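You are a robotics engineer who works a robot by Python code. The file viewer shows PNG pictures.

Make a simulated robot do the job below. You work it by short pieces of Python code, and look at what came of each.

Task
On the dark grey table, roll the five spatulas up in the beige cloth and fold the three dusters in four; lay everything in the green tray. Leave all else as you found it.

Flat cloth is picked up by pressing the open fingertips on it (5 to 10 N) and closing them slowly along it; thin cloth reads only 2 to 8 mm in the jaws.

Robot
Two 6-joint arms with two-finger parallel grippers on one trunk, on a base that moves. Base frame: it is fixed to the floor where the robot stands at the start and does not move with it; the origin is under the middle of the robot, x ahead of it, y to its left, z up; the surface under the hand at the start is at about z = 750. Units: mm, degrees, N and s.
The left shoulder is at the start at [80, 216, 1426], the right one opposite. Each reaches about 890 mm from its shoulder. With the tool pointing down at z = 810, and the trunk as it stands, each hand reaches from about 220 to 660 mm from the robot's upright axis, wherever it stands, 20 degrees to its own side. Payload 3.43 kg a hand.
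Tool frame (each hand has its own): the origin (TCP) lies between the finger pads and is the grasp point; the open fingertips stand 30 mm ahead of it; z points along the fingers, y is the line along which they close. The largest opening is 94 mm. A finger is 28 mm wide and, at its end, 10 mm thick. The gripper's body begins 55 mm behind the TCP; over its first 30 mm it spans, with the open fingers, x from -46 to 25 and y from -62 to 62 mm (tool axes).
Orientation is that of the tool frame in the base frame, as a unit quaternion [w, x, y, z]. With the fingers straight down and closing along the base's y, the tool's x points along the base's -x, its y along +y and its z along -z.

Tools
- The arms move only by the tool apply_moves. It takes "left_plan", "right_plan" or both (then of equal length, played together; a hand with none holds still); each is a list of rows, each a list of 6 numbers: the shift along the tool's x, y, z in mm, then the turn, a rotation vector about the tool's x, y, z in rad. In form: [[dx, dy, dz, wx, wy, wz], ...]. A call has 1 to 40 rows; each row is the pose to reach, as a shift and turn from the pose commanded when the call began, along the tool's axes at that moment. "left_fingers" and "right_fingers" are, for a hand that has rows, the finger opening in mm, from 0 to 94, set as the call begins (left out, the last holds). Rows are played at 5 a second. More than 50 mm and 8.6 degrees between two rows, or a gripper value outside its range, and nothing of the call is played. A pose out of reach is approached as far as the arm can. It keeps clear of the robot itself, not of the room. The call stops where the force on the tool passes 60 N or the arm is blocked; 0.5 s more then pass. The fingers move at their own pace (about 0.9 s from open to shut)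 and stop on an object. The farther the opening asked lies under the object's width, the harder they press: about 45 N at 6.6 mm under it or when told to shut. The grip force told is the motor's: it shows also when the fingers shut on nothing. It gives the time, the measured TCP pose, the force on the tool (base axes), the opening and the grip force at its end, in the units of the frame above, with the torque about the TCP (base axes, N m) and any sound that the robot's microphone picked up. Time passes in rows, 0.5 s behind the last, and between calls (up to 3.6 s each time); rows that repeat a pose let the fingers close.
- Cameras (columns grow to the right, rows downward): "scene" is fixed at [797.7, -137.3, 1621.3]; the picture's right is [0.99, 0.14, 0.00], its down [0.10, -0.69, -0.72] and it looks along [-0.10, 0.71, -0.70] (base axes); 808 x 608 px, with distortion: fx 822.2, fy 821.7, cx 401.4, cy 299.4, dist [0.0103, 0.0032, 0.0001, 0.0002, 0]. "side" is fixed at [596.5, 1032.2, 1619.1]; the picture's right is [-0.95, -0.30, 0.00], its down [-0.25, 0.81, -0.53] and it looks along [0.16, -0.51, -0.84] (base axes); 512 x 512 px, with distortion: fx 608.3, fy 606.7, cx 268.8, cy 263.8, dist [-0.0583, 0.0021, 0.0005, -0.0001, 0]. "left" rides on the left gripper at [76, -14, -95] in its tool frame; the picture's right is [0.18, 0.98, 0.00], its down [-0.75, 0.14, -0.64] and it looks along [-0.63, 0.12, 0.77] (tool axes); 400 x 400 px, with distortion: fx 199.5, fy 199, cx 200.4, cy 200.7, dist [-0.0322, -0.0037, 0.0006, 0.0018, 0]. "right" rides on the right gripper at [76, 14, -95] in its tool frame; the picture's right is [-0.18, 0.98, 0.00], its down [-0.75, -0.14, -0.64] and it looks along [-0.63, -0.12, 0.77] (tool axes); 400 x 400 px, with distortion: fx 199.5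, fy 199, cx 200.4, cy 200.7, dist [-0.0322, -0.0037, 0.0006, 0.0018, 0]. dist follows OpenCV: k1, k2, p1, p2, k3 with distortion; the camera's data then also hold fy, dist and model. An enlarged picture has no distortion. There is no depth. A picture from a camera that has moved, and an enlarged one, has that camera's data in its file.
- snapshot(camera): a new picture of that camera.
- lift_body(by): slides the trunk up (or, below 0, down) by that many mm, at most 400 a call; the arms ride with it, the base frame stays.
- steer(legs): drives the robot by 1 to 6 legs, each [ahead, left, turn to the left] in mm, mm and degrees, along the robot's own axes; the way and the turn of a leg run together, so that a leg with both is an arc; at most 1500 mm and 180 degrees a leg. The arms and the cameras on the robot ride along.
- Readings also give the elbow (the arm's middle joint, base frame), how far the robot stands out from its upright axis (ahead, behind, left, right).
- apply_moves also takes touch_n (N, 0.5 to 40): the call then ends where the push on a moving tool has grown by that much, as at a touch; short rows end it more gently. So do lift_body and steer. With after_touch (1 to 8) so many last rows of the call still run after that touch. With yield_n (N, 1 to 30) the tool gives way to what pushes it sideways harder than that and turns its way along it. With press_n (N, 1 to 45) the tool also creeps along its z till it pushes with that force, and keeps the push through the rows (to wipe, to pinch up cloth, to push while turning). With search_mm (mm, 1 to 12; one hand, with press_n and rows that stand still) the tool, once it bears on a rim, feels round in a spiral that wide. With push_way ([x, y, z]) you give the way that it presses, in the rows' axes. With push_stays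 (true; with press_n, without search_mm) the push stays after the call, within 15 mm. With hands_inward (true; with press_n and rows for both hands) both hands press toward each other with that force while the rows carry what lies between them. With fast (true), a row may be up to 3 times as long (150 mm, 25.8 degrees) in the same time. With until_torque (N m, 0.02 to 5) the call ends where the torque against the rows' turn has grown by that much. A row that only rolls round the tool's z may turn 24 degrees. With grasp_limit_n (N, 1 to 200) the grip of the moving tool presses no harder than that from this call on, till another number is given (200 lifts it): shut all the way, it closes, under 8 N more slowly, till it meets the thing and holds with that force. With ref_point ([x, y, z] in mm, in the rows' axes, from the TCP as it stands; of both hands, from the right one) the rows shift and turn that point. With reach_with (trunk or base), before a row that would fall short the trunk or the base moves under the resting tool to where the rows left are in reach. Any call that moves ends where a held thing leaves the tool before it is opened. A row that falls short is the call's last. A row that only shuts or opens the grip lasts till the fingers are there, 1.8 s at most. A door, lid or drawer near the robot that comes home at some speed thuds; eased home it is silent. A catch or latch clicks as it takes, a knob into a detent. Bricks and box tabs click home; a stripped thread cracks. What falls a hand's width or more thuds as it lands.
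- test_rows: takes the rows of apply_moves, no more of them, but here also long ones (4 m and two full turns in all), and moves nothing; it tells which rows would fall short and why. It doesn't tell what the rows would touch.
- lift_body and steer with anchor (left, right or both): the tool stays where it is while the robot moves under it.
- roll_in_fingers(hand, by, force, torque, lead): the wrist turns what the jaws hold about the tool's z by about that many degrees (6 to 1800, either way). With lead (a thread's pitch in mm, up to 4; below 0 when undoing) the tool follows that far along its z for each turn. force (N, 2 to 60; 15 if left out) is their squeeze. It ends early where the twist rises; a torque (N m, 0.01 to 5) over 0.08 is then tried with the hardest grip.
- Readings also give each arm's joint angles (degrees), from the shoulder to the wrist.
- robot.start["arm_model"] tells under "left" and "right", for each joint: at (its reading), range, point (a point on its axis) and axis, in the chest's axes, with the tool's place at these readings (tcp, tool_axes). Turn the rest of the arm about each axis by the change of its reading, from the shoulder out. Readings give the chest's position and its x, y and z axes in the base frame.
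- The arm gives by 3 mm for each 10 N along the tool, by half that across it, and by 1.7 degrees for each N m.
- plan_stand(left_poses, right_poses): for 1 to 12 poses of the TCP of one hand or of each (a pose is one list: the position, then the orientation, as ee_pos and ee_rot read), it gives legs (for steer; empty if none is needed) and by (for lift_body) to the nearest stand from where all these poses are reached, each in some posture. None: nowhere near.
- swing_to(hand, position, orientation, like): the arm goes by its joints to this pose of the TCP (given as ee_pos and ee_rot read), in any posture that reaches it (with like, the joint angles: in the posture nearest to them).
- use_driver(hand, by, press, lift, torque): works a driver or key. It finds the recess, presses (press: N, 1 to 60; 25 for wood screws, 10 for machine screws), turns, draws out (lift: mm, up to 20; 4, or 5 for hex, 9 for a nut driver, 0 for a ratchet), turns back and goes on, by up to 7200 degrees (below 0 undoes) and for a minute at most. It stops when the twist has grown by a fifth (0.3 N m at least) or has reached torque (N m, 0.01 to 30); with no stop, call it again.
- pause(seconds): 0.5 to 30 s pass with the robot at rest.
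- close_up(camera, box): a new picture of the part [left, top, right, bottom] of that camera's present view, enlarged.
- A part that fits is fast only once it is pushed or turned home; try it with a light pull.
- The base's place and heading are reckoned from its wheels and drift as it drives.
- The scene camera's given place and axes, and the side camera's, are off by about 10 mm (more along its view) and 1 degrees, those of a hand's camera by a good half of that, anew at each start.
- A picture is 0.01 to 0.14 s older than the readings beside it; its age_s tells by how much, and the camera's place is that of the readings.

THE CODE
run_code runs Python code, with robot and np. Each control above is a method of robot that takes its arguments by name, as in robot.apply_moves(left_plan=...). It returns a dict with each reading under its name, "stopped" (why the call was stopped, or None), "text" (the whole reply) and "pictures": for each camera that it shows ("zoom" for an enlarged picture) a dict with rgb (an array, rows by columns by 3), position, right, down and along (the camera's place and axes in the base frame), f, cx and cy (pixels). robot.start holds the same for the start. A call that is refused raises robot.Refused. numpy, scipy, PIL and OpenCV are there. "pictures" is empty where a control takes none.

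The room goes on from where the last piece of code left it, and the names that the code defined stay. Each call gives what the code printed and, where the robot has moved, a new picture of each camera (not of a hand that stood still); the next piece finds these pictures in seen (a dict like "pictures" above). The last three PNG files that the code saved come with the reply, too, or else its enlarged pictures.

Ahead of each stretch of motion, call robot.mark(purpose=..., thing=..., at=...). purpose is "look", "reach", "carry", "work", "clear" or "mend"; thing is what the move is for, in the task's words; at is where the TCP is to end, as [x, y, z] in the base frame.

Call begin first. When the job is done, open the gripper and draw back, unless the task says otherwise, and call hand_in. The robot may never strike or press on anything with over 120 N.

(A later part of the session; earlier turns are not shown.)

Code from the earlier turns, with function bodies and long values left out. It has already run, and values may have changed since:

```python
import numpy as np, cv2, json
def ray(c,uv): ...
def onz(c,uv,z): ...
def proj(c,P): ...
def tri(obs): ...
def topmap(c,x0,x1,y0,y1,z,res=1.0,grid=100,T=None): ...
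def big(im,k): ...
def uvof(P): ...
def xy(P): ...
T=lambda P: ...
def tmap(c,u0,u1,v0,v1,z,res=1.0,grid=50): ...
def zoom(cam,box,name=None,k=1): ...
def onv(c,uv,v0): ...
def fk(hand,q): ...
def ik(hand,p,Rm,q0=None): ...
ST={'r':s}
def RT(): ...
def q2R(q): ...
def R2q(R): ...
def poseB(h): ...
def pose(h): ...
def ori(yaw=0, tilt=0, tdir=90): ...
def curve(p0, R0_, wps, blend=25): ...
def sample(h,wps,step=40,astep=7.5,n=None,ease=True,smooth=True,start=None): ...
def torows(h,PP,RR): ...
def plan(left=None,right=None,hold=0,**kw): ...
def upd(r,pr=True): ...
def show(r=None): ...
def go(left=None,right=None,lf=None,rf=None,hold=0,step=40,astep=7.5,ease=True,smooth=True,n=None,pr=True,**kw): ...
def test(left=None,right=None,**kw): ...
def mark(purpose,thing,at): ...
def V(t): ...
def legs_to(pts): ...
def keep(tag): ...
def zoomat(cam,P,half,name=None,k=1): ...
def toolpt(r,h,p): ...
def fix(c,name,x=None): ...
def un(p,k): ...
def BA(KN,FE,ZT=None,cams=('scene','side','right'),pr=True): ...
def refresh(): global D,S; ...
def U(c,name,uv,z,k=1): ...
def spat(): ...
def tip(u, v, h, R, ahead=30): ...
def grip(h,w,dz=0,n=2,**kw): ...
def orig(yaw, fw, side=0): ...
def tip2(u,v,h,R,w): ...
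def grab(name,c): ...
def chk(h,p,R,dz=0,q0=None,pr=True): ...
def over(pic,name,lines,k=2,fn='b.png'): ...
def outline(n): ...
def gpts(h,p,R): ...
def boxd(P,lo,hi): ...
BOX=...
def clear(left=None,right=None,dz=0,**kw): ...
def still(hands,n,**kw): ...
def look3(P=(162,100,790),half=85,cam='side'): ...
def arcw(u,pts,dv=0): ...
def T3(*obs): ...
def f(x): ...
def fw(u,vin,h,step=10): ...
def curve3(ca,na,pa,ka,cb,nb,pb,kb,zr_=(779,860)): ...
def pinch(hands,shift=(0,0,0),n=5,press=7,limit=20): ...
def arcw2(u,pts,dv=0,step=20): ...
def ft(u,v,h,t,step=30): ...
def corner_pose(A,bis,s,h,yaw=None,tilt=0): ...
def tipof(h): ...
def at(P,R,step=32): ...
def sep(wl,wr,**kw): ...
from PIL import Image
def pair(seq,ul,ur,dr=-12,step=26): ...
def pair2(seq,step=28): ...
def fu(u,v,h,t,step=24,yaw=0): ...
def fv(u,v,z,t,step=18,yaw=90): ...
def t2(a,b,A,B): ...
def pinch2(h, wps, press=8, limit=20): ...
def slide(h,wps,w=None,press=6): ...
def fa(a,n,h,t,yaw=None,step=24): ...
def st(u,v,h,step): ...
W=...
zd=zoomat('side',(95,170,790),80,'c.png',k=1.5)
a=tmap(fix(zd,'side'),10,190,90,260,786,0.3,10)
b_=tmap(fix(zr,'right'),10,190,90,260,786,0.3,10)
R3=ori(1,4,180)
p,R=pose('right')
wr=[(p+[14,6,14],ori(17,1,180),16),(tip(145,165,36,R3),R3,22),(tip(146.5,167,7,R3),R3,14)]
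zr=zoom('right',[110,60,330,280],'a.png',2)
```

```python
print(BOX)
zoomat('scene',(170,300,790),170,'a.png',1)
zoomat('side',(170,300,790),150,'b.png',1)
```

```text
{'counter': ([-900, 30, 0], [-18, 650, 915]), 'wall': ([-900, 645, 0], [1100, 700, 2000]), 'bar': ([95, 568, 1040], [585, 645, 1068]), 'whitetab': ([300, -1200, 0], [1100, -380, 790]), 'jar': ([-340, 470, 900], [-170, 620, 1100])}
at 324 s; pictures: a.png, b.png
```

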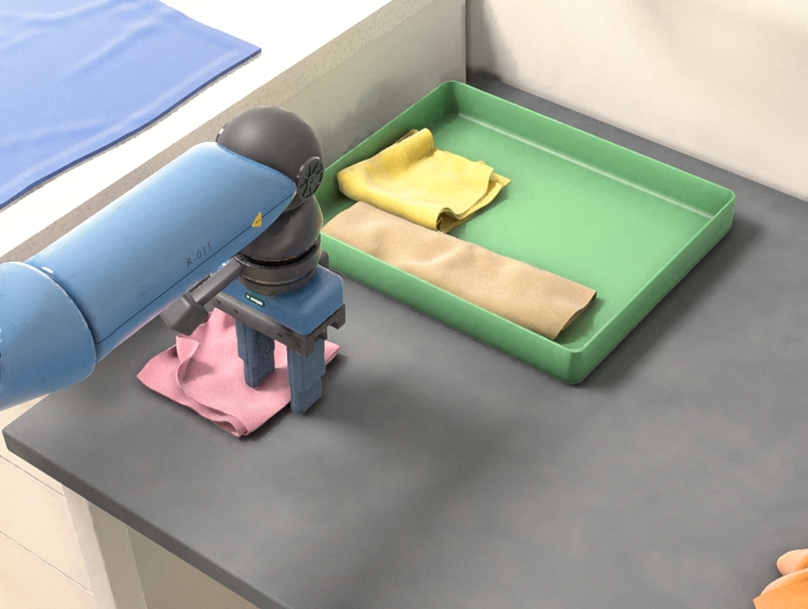

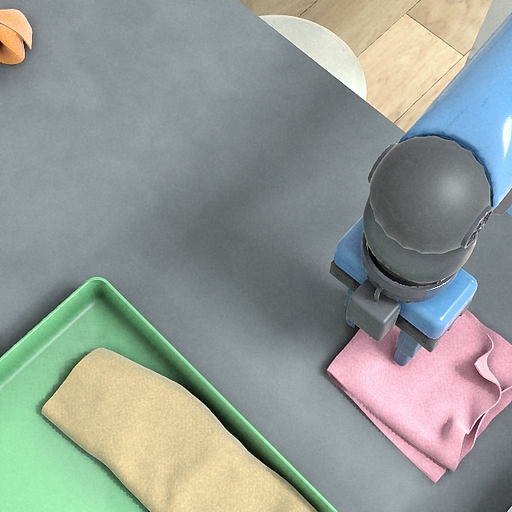

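```python
mark('reach','pink duster',(136,167,812))
r=pinch(['right'],shift=(-13,0,0),n=9,press=8)
print(tipof('right'))
zoomat('scene',(120,167,790),70,'a.png',1)
zoomat('side',(120,167,790),70,'b.png',1)
```

```text
t 325.8 stopped None chest z 1424.9
  left [ -45.6   57.2 1029.7] z [0.37, 0.44, -0.82] y [0.4, -0.87, -0.29] F [-0.3  2.7  0.6] w 37.3 g 0.0 q [-37.0, -18.5, 0.0, 138.7, 1.1, -85.1, 147.9] elb [-299.6 -264.9 1070. ]
  right [135.6 167.7 812.7] z [-0.07, 0.01, -1.0] y [-1.0, -0.02, 0.07] F [-0.9 -0.   8.7] w 10.6 g 19.0 q [-5.3, 3.5, 0.0, 84.4, 4.0, -87.2, 3.4] elb [ 175.5 -148.1 1066. ]
[133.5 168.  782.8]
at 326 s; pictures: scene, right, side, a.png, b.png
```

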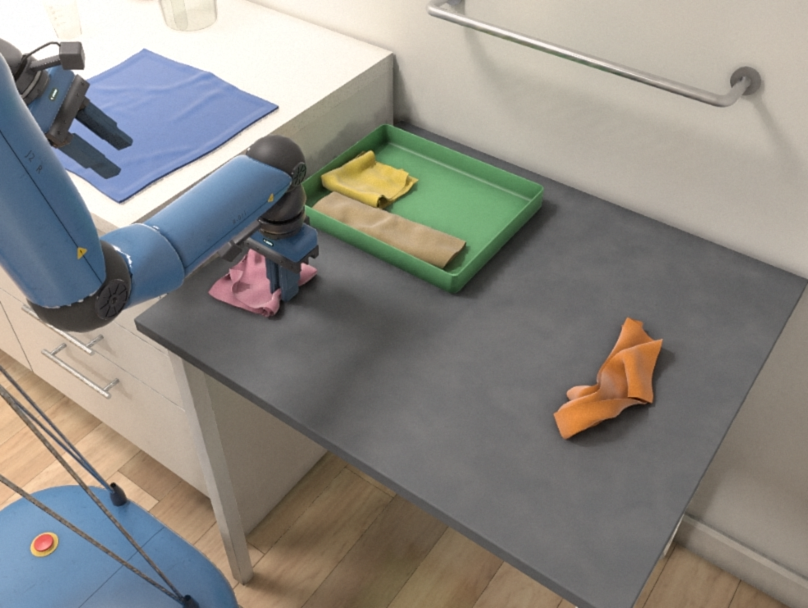

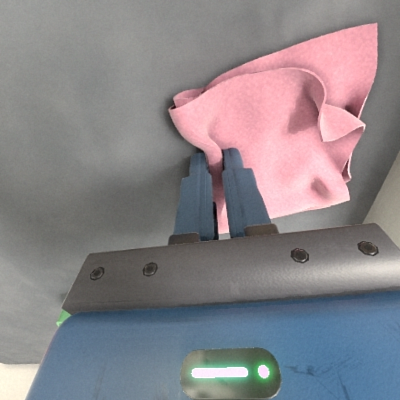

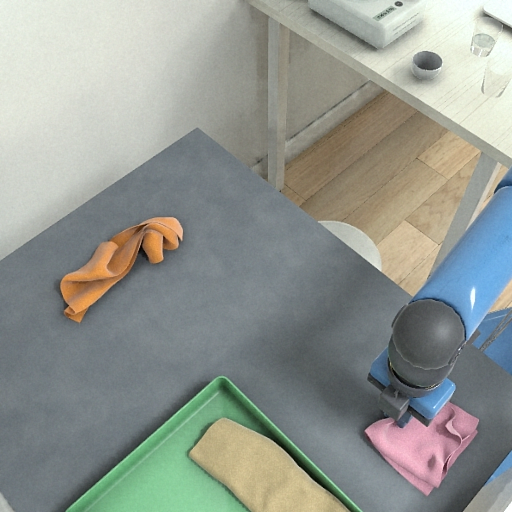

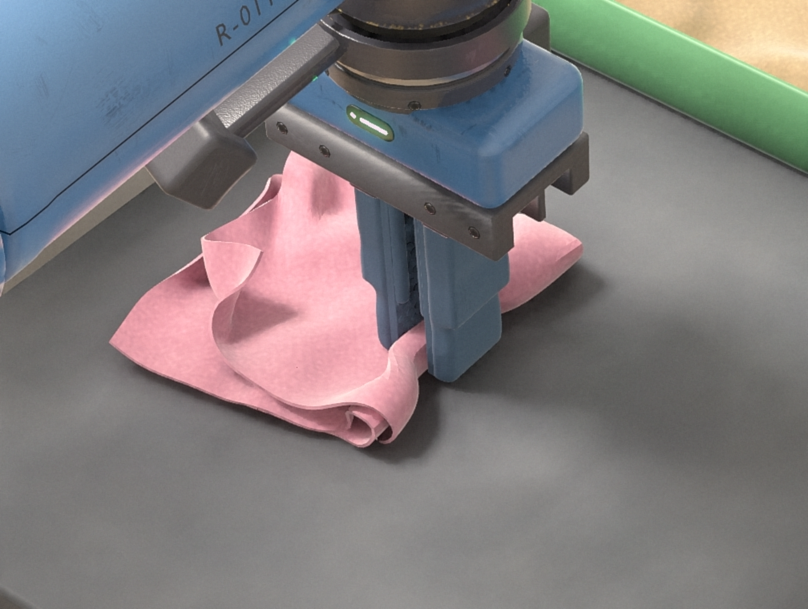

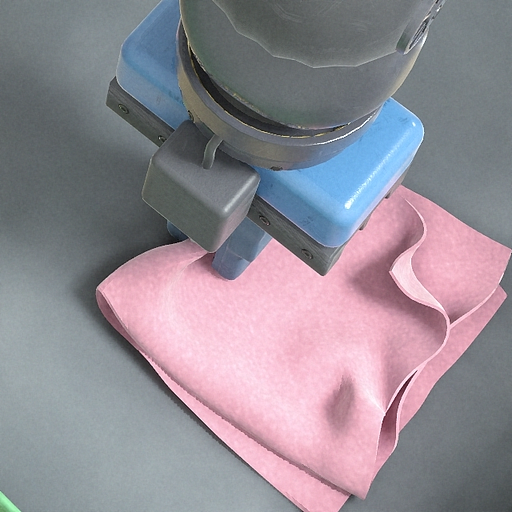

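```python
uc=272
wr=[at((120,170,815),ori(0,14,180),22),at((108,176,870),ori(-8,22,172),30),at((118,215,935),ori(-25,28,150),36),at((175,330,965),ori(-58,36,118),40),
    at((250,470,955),ori(-85,44,95),40),fv(uc,541,918,46,30,-90)]
print(robot.test_rows(**plan(None,wr))['text'][:900])
clear(None,wr)
for v_,z_,t_ in [(541,918,46),(526,902,46),(499,873,45),(468,839,42),(437,809,40),(427,804,42),(415,803,44)]:
    w_=fv(uc,v_,z_,t_,18,-90);chk('right',w_[0],w_[1])
im=tmap(fix(seen['side'],'side'),0,380,280,620,790,0.5,50);Image.fromarray(im).save('c.png')
```

```text
every row is in reach
{'right ik': 0, 'right j6': -99, 'right j7': 73, 'right table': 78, 'right bar': 43, 'arms': 139}
right err 0.0 q [  8.  48.   0.  24.  14. -27.  71.] elbow [ 226.   84. 1213.] wrist [ 272.  372. 1081.]
right err 0.0 q [  9.  44.   0.  30.  14. -29.  71.] elbow [ 225.   66. 1190.] wrist [ 272.  357. 1065.]
right err 0.0 q [  9.  39.   0.  35.  14. -30.  71.] elbow [ 223.   43. 1165.] wrist [ 272.  333. 1039.]
right err 0.0 q [  9.  35.   0.  37.  13. -31.  71.] elbow [ 222.   25. 1149.] wrist [ 272.  311. 1014.]
right err 0.0 q [ 10.  31.   0.  39.  13. -31.  71.] elbow [ 220.    5. 1132.] wrist [272. 286. 989.]
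right err 0.0 q [ 10.  28.   0.  43.  15. -30.  69.] elbow [ 218.  -11. 1121.] wrist [272. 270. 979.]
right err 0.0 q [ 11.  24.   0.  48.  16. -29.  67.] elbow [ 215.  -32. 1108.] wrist [272. 252. 972.]
at 326 s; pictures: scene, side, c.png
```

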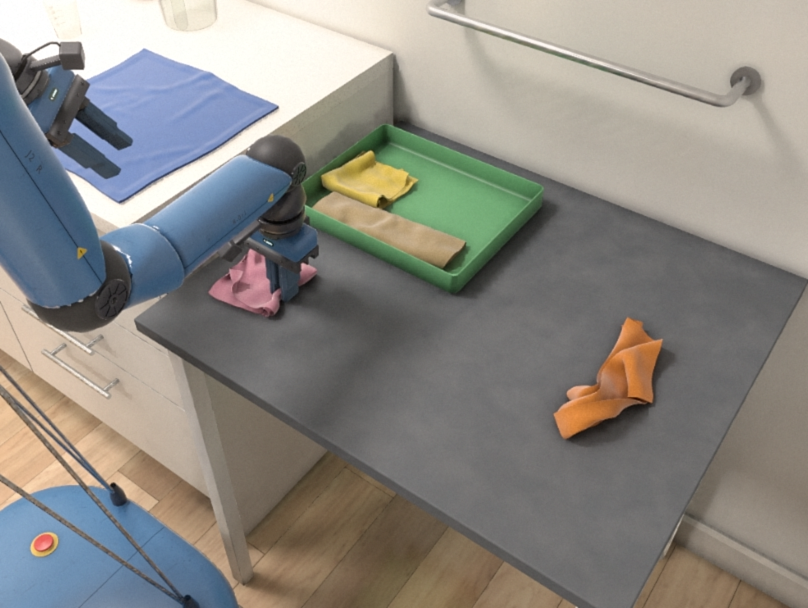

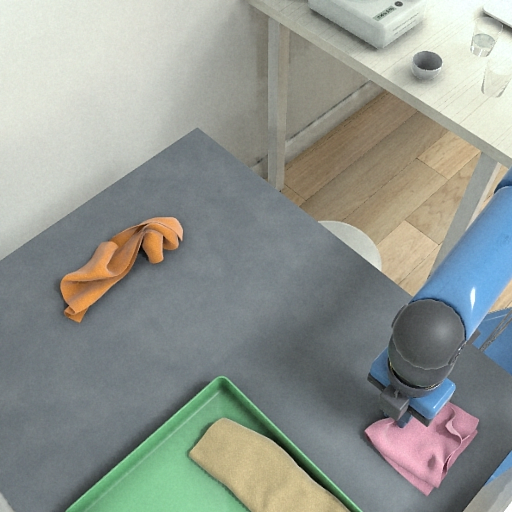

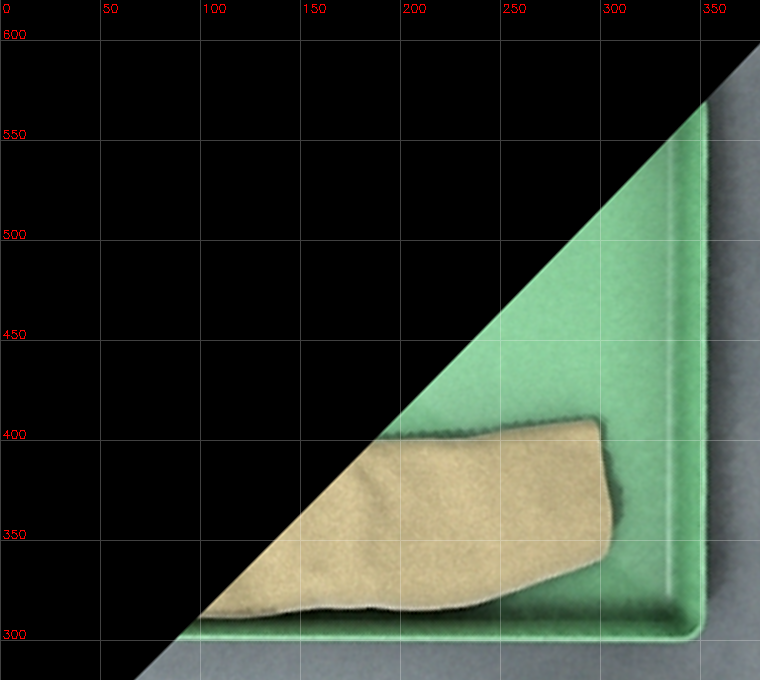

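```python
uc=270
wr=[at((120,170,815),ori(0,14,180),22),at((108,176,870),ori(-8,22,172),30),at((118,215,935),ori(-25,28,150),36),at((175,330,965),ori(-58,36,118),40),
    at((250,470,955),ori(-85,44,95),40),fv(uc,545,928,46,30,-90)]
mark('carry','pink duster',wr[-1][0])
r=go(None,wr)
print(tipof('right'))
zoomat('scene',(270,520,860),70,'a.png',1)
```

```text
t 330.5 stopped None chest z 1424.9
  left [ -45.6   57.9 1029.6] z [0.37, 0.44, -0.82] y [0.4, -0.87, -0.29] F [-0.3  2.1  0.6] w 37.3 g 0.0 q [-37.0, -18.5, 0.0, 138.7, 1.1, -85.1, 147.9] elb [-299.6 -264.9 1070. ]
  right [269.5 523.4 942.6] z [-0.0, 0.72, -0.7] y [-0.0, 0.7, 0.72] F [-2.1  0.8 -0.8] w 3.0 g 4.9 q [8.1, 49.2, 0.0, 23.4, 13.8, -27.8, 71.6] elb [ 225.1   87.8 1216. ]
[269.5 544.9 921.7]
at 331 s; pictures: scene, right, side, a.png
```

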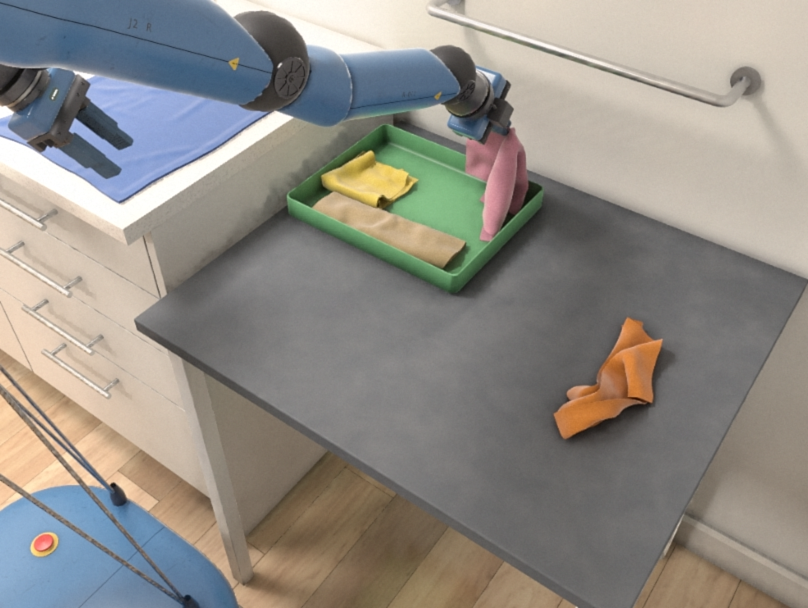

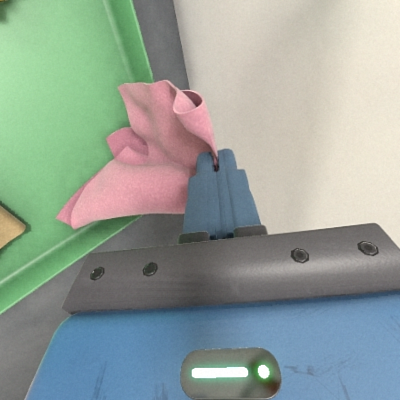

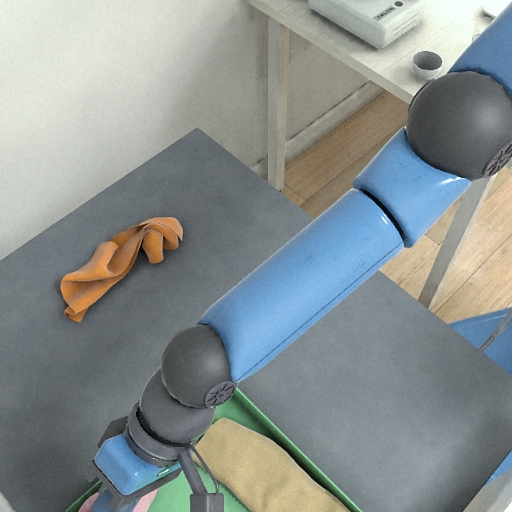

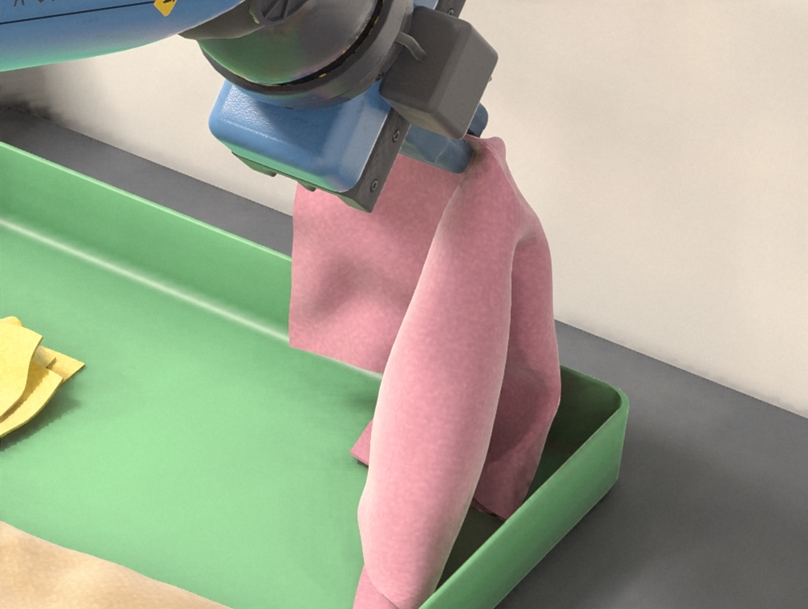

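```python
zs=zoomat('scene',(270,520,840),75,'a.png',1)
zr=zoom('right',[30,50,260,280],'b.png',1)
zd=zoom('side',[40,400,200,512],'c.png',1)
r=ST['r'];print(r['text'][:1500])
```

```text
time_s: 330.5
left_ee_pos: [302.0, 688.5, 1029.6]
left_ee_rot: [-0.132, 0.95, -0.076, 0.271]
left_wrist_force: [0.8, 2.0, 0.6]
left_moment: [-0.33, 0.19, -0.1]
left_grip_width: 37.3
left_grasp_force: 0.0
left_joint angles: [-37.0, -18.5, 0.0, 138.7, 1.1, -85.1, 147.9]
left_elbow: [-77.0, 530.0, 1070.0]
right_ee_pos: [803.7, 942.0, 942.6]
right_ee_rot: [0.097, 0.231, 0.892, 0.377]
right_wrist_force: [-1.4, 1.7, -0.8]
right_moment: [-0.2, -0.32, -0.26]
right_grip_width: 3.0
right_grasp_force: 4.9
right_joint angles: [8.1, 49.2, 0.0, 23.4, 13.8, -27.8, 71.6]
right_elbow: [553.0, 583.0, 1216.0]
right joints allow a turn about the tool's z of: [110.0, -240.0]
trunk travel left (down, up): [-757.0, 83.0]
robot x, y, heading: [146.3, 385.1, 60.1]
stands out: [840.0, 390.0, 380.0, 380.0]
chest position: [143.4, 385.1, 1424.9]
chest axes: [[0.497, 0.8677, -0.0003], [-0.8677, 0.497, -0.0001], [0.0001, 0.0003, 1.0]]
at 332 s; pictures: a.png, b.png, c.png
```

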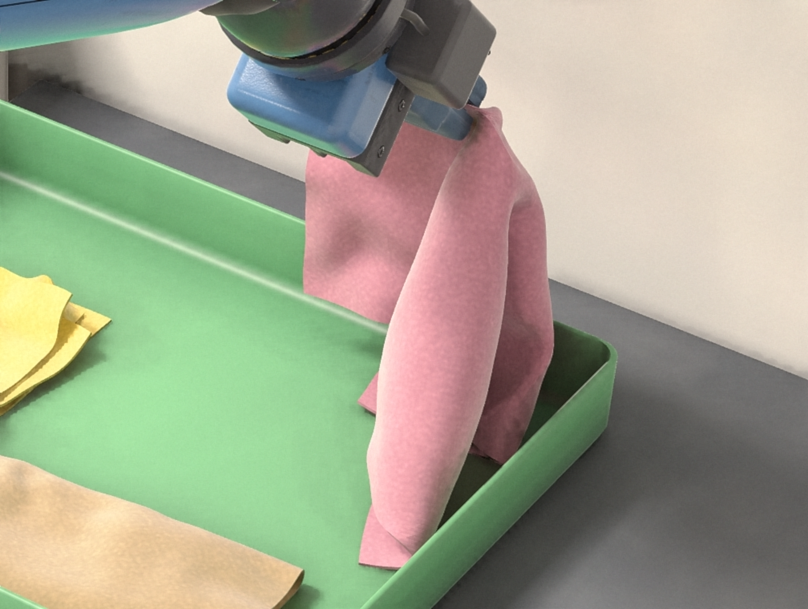

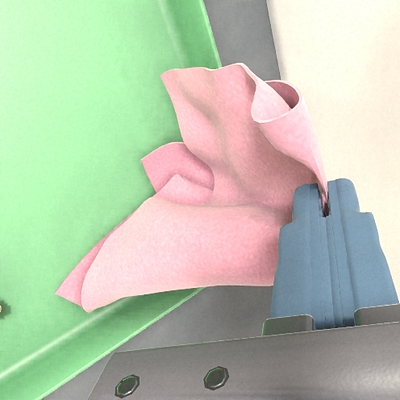

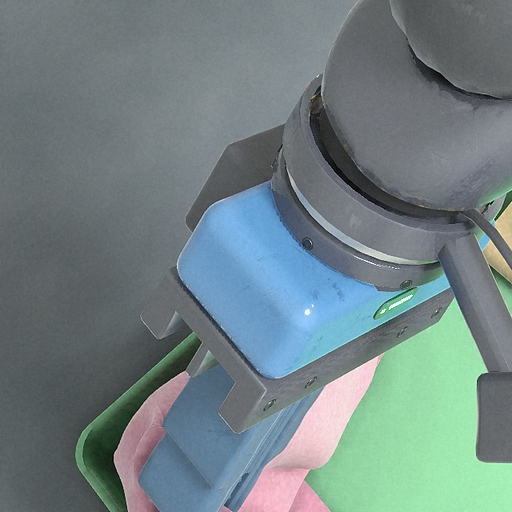

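```python
wr=[fv(270,505,1000,46,30,-90),fv(272,420,1075,44,36,-90),fv(270,300,1110,40,36,-90),fv(265,215,1120,34,30,-90)]
print(robot.test_rows(**plan(None,wr))['text'][:900])
clear(None,wr)
chk('right',wr[-1][0],wr[-1][1]);
for az in (-20,0,20):
    w_=at((205,215,1000),ori(az+90,55,az));chk('left',w_[0],w_[1])
```

```text
every row is in reach
{'right ik': 0, 'right j6': -113, 'right j7': 80, 'right bar': 38, 'right table': 165, 'arms': 154}
right err 0.0 q [  16.    9.    0.  137.   10. -113.   80.] elbow [ 206. -117. 1073.] wrist [ 265.   84. 1315.]
left err 0.0 q [-29.  35.   0.  60.  54. -85.  99.] elbow [-134.    3. 1148.] wrist [  24.  281. 1135.]
left err 0.0 q [-32.  23.   0.  79.  47. -72. 120.] elbow [-158.  -54. 1106.] wrist [  12.  215. 1135.]
left err 0.0 q [-37.  15.   0.  90.  30. -59. 144.] elbow [-171.  -99. 1085.] wrist [  24.  149. 1135.]
at 332 s; pictures: scene, side
```

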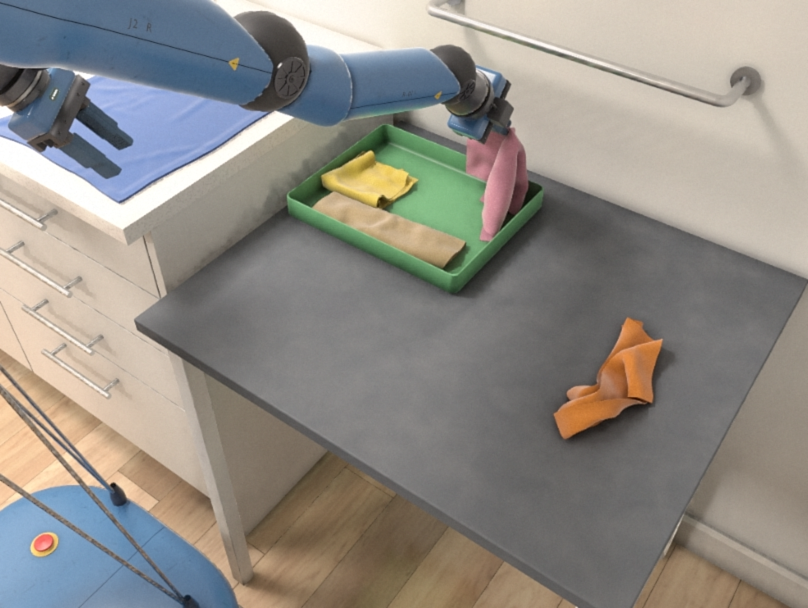

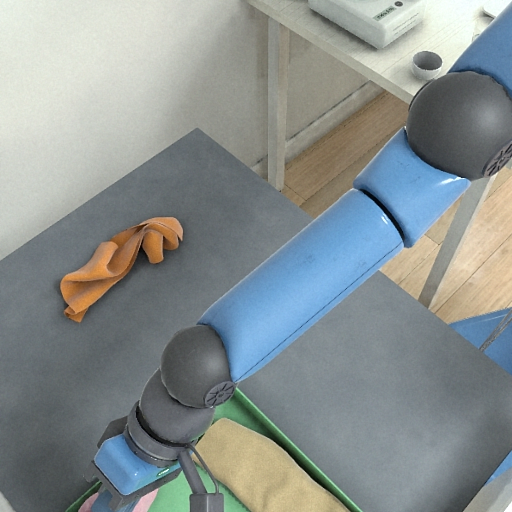

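```python
wr=[fv(270,505,1000,46,30,-90),fv(272,420,1072,45,36,-90),fv(270,310,1095,44,36,-90),fv(268,220,1100,42,30,-90)]
clear(None,wr)
mark('mend','pink duster',wr[-1][0])
r=go(None,wr,rf=0,grasp_limit_n=200)
print(tipof('right'))
```

```text
{'right ik': 0, 'right j6': -97, 'right j7': 80, 'right bar': 38, 'right table': 165, 'arms': 154}
t 334.9 stopped None chest z 1424.9
  left [ -45.5   57.6 1029.7] z [0.37, 0.44, -0.82] y [0.4, -0.87, -0.29] F [-0.4  2.2  0.9] w 37.3 g 0.1 q [-37.0, -18.5, 0.0, 138.7, 1.1, -85.1, 147.9] elb [-299.6 -264.9 1070. ]
  right [ 267.2  200.  1123.4] z [-0.0, 0.67, -0.74] y [-0.0, 0.74, 0.67] F [-0.3  2.6 -0.4] w 2.3 g 44.8 q [17.2, 1.1, 0.0, 137.1, 11.9, -97.3, 78.2] elb [ 194.2 -165.2 1064. ]
[ 267.2  220.1 1101.2]
at 335 s; pictures: scene, right, side
```

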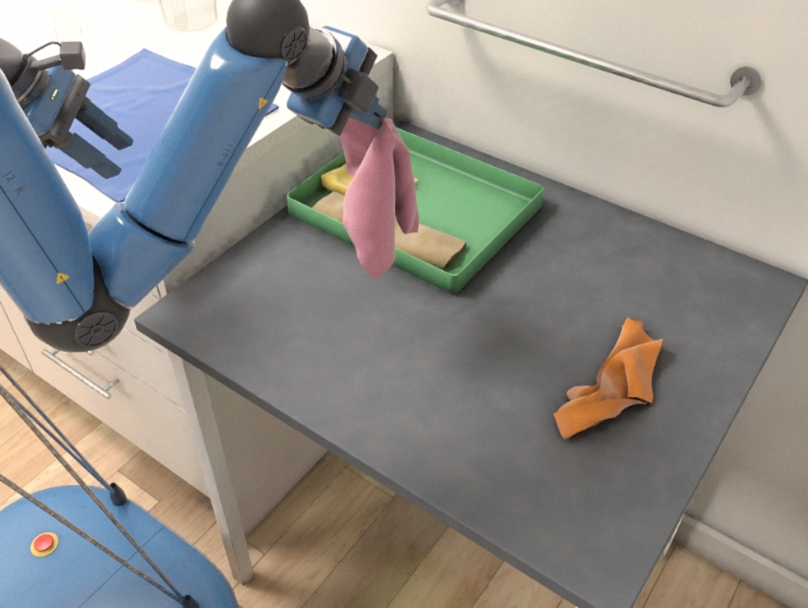

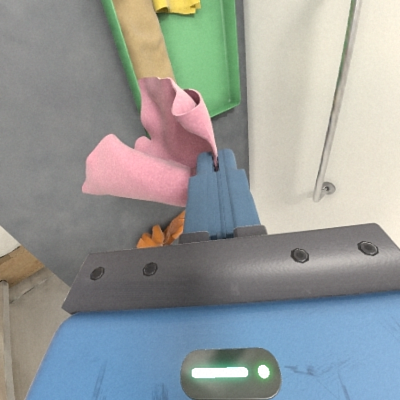

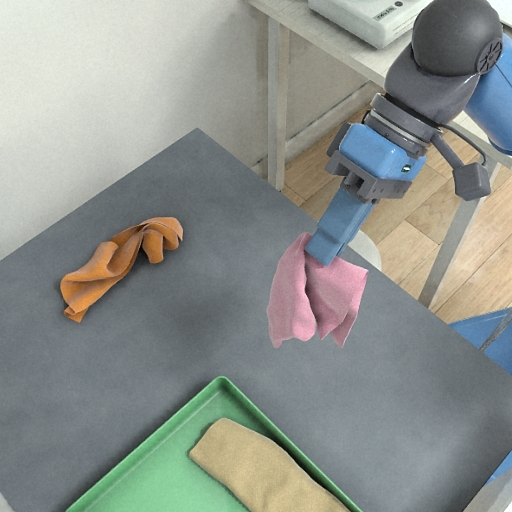

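```python
zs=zoomat('scene',(262,215,1010),95,'a.png',1)
zd=zoomat('side',(255,215,1030),75,'b.png',2)
zl=robot.snapshot(camera='left')['pictures']['left']
uv=proj(zl,xy((240,215,1010)))[0];print(uv)
zl=zoom('left',[uv[0]-75,uv[1]-75,uv[0]+75,uv[1]+75])
zr=zoom('right',[60,55,250,245])
Image.fromarray(np.concatenate([big(zl['rgb'],2),big(zr['rgb'],2)],1)).save('c.png')
```

```text
[218.   61.8]
Traceback (most recent call last):
  File "code187", line 5, in <module>
    zl=zoom('left',[uv[0]-75,uv[1]-75,uv[0]+75,uv[1]+75])
  File "code6", line 3, in zoom
    z=robot.close_up(camera=cam,box=[int(b) for b in box])['pictures']['zoom']
      ~~~~~~~~~~~~~~^^^^^^^^^^^^^^^^^^^^^^^^^^^^^^^^^^^^^^
Refused: -13 is not a number from 0 to 400
at 338 s; pictures: a.png, b.png
```

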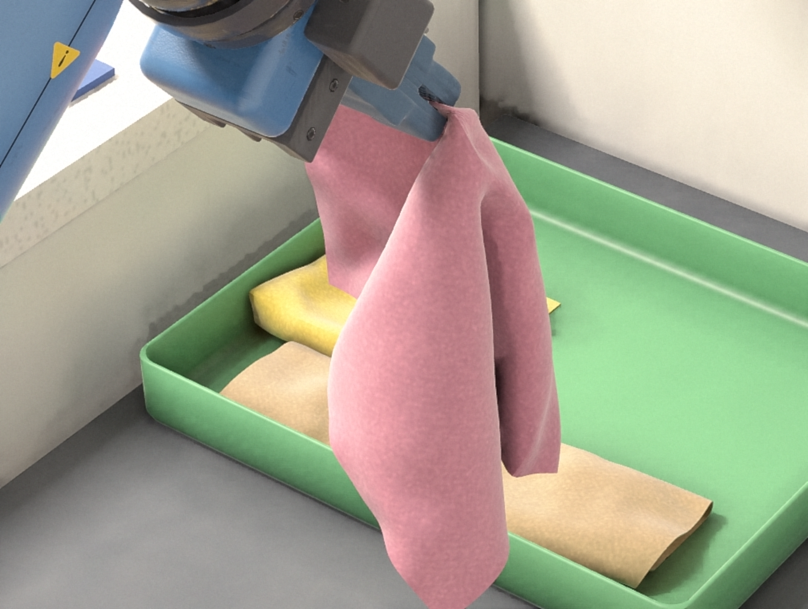

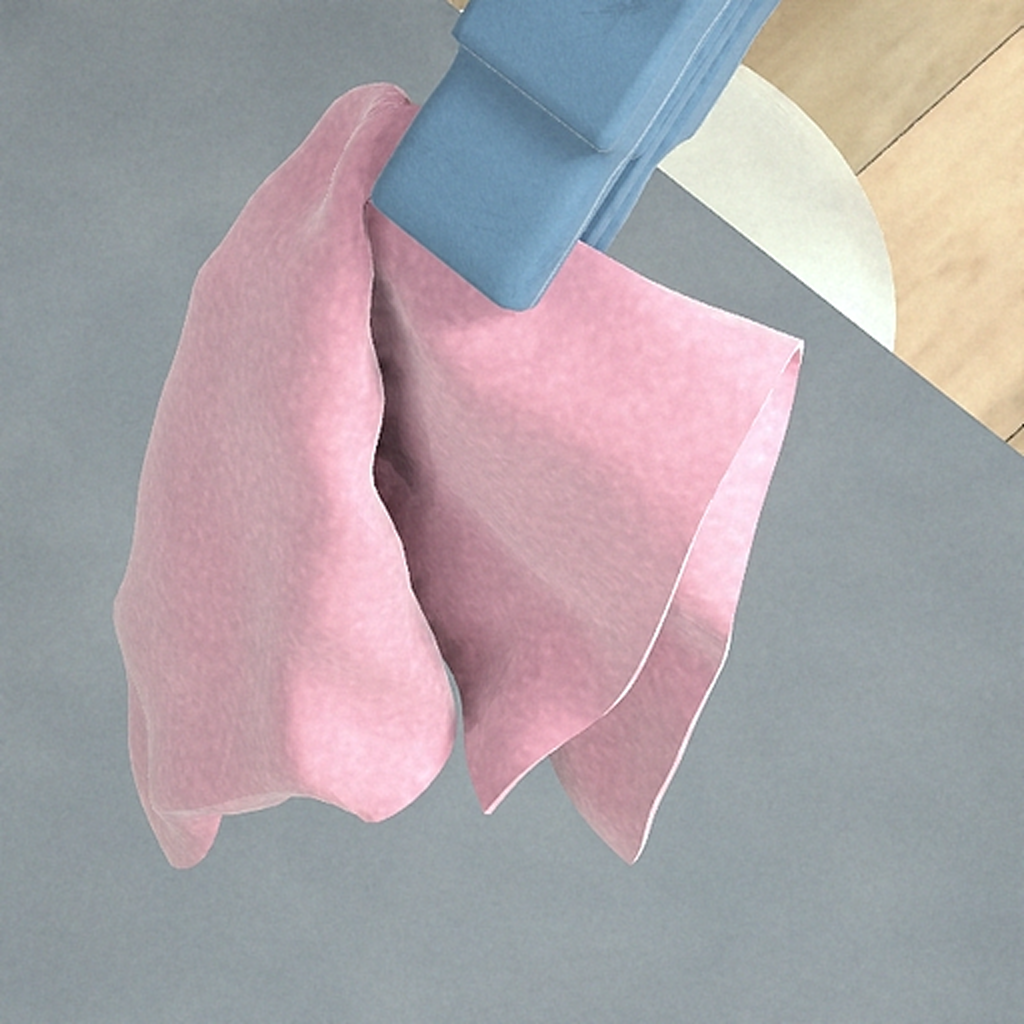

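```python
zl=zoom('left',[150,0,290,140],'a.png',2)
zr=zoom('right',[60,55,250,245],'b.png',2)
print(T3((zs,'scene',(329,283),1),(zd,'side',(635,862),2)))
```

```text
(array([211.2, 229.8, 990.3]), [0.2, 0.2])
at 338 s; pictures: a.png, b.png
```

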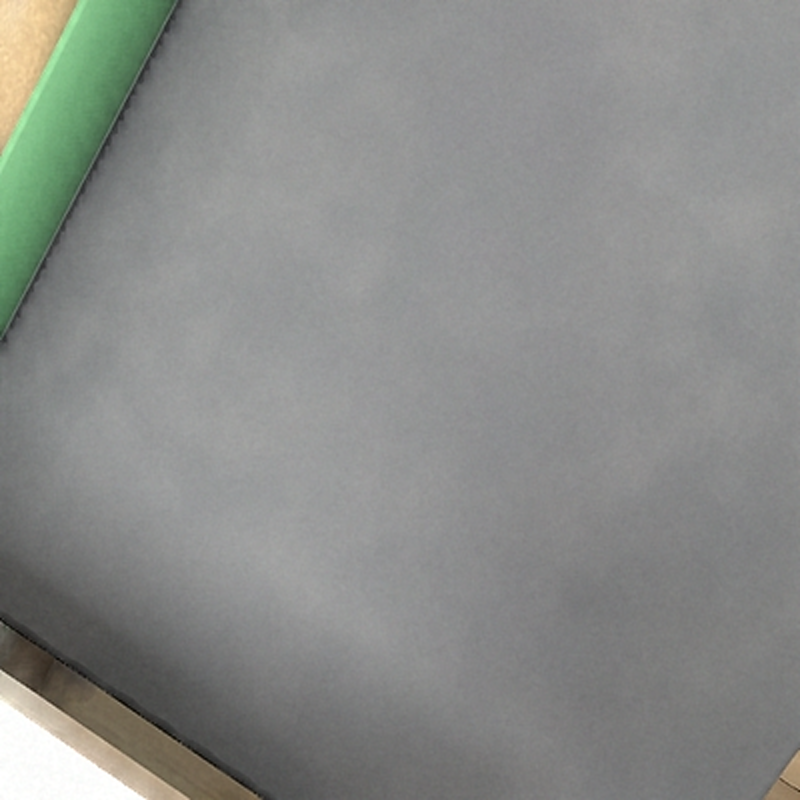

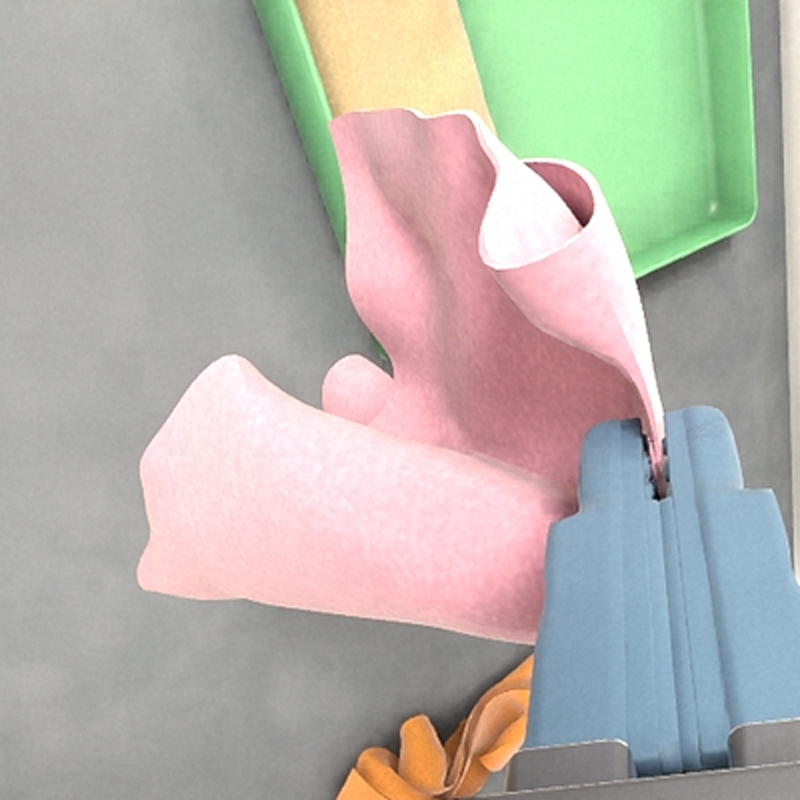

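```python
print('A1',T3((zs,'scene',(329,283),1),(zd,'side',(635,862),2),(zr,'right',(331,121),2)))
print('fold',T3((zd,'side',(802,343),2),(zr,'right',(497,268),2)))
print('kink',T3((zd,'side',(728,650),2),(zr,'right',(470,112),2)),T3((zd,'side',(728,650),2),(zs,'scene',(308,165),1)))
F_=T3((zd,'side',(802,343),2),(zr,'right',(497,268),2))[0]
for z_ in (970,980,990,1000,1010,1020):
    p_=U(zd,'side',(487,812),z_,2)[0];print(z_,p_.round(),np.linalg.norm(p_-F_).round(), ((proj(fix(zr,'right'),xy(p_))[0]+.5)*2).round(),proj(fix(zs,'scene'),xy(p_))[0].round())
c3=curve3(zd,'side',[(635,862),(655,810),(690,730),(728,650),(745,560),(775,460),(800,360)],2,zr,'right',[(331,121),(350,113),(410,109),(440,113),(470,112),(490,145),(497,175),(482,220),(481,250),(497,268)],2,zr_=(960,1120))
print(c3)
# lower edge of near layer
c4=curve3(zd,'side',[(635,862),(610,840),(580,805),(552,757)],2,zr,'right',[(331,121),(338,165),(346,210),(345,270),(355,310),(385,350),(393,372)],2,zr_=(940,1040))
print(c4)
```

```text
A1 (array([211.4, 230.1, 990.6]), [0.4, 0.4, 0.6])
fold (array([ 222.4,  197.5, 1099.3]), [0.4, 0.4])
kink (array([ 208.8,  223.5, 1060.2]), [0.8, 0.8]) (array([ 210.9,  220. , 1051.6]), [1.0, 1.0])
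970 [239. 232. 970.] 135.0 [343. 240.] [388. 345.]
980 [237. 236. 980.] 126.0 [369. 227.] [388. 318.]
990 [234. 240. 990.] 118.0 [398. 213.] [388. 291.]
1000 [ 231.  244. 1000.] 110.0 [428. 199.] [388. 264.]
1010 [ 229.  248. 1010.] 103.0 [460. 183.] [388. 236.]
1020 [ 226.  252. 1020.] 96.0 [495. 167.] [388. 208.]
(635, 862) [210.8 230.2 991.5] 2.2
(655, 810) [ 210.   229.4 1011. ] 0.0
(690, 730) [ 209.2  226.3 1035.8] 0.0
(728, 650) [ 209.1  221.3 1055.5] 0.1
(745, 560) [ 212.4  217.1 1073.8] 0.1
(775, 460) [ 216.9  207.5 1085.5] 0.3
(800, 360) [ 221.9  198.5 1097. ] 0.3
None
(635, 862) [210.8 230.2 991.5] 2.2
(610, 840) [216.4 229.8 990.5] 0.2
(580, 805) [224.1 228.4 990. ] 0.2
(552, 757) [233.  225.4 990.5] 0.1
None
at 338 s; pictures: none, as the robot has not moved
```

```python
curve3(zd,'side',[(790,360),(750,440),(700,550),(660,640),(635,685),(610,712),(580,730)],2,zr,'right',[(497,268),(530,264),(562,248),(585,228),(594,203),(588,178),(565,164),(525,160)],2,zr_=(1000,1120))
az=-8
Rg=ori(az+90,64,az)
dv=np.array([np.cos(np.radians(az)),np.sin(np.radians(az)),0])
G=np.array([227,225.5,1001.])
wl=[at((70,190,1022),ori(92,52,10),40),at(G-dv*62+[0,0,6],Rg,30),at(G-dv*30,Rg,22)]
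print(robot.test_rows(**plan(wl,None))['text'][:300]);clear(wl,None)
w_=at(G,Rg);chk('left',w_[0],w_[1]);clear(wl+[w_],None)
```

```text
(790, 360) [ 219.9  205.  1106.8] 0.1
(750, 440) [ 217.6  214.9 1099.2] 0.3
(700, 550) [ 216.6  223.1 1079. ] 0.2
(660, 640) [ 215.6  230.2 1062. ] 10.1
(635, 685) [ 215.2  235.  1054.5] 15.3
(610, 712) [ 216.3  238.6 1049.2] 14.7
(580, 730) [ 218.6  242.1 1045. ] 9.9
every row is in reach
{'left ik': 0, 'left j6': -85, 'left j7': 144, 'left table': 218, 'arms': 103}
left err 0.0 q [-30.  30.   0.  63.  61. -71. 102.] elbow [-144.  -20. 1129.] wrist [  18.  255. 1104.]
{'left ik': 0, 'left j6': -85, 'left j7': 144, 'left table': 218, 'arms': 85}
at 338 s; pictures: scene, side
```

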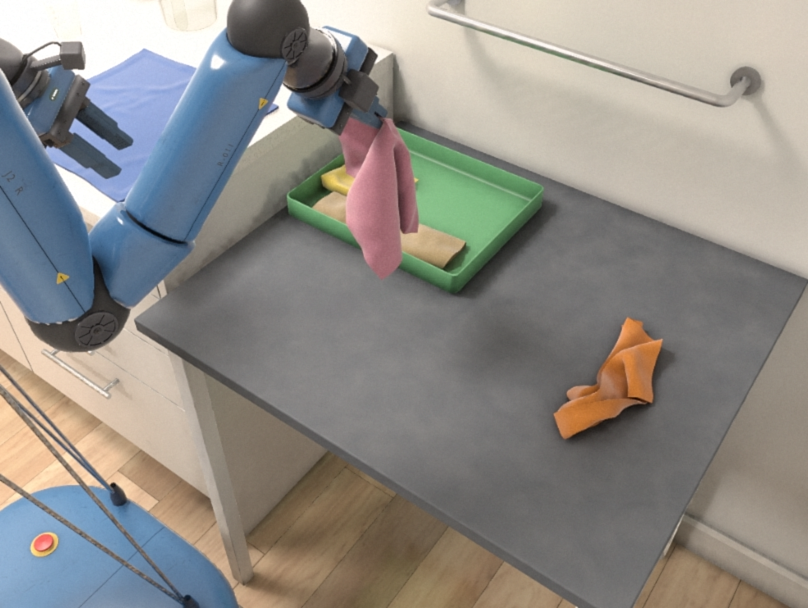

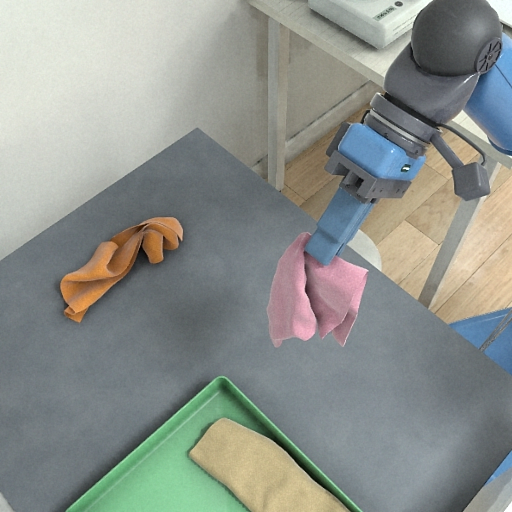

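```python
mark('mend','pink duster',at(G,Rg)[0])
r=go(wl,None,lf=24,grasp_limit_n=200)
print(tipof('left'))
zl=zoom('left',[130,70,270,210],'a.png',2)
zd=zoomat('side',(225,225,1020),50,'b.png',2)
zs=zoomat('scene',(225,225,1020),60,'c.png',1)
```

```text
t 340.2 stopped None chest z 1424.9
  left [ 170.2  233.6 1014.8] z [0.89, -0.12, -0.44] y [-0.13, -0.99, 0.0] F [0.6 0.6 1.4] w 24.4 g 0.1 q [-26.6, 27.4, 0.0, 66.4, 61.9, -74.3, 102.4] elb [-159.9  -24.6 1120. ]
  right [ 268.1  200.  1123.4] z [0.0, 0.67, -0.74] y [0.0, 0.74, 0.67] F [-1.7  1.7  1.2] w 2.3 g 45.0 q [17.3, 1.2, 0.0, 137.0, 12.0, -97.3, 78.1] elb [ 194.2 -165.2 1064. ]
[ 197.   229.9 1001.7]
at 341 s; pictures: scene, left, side, a.png, b.png, c.png
```

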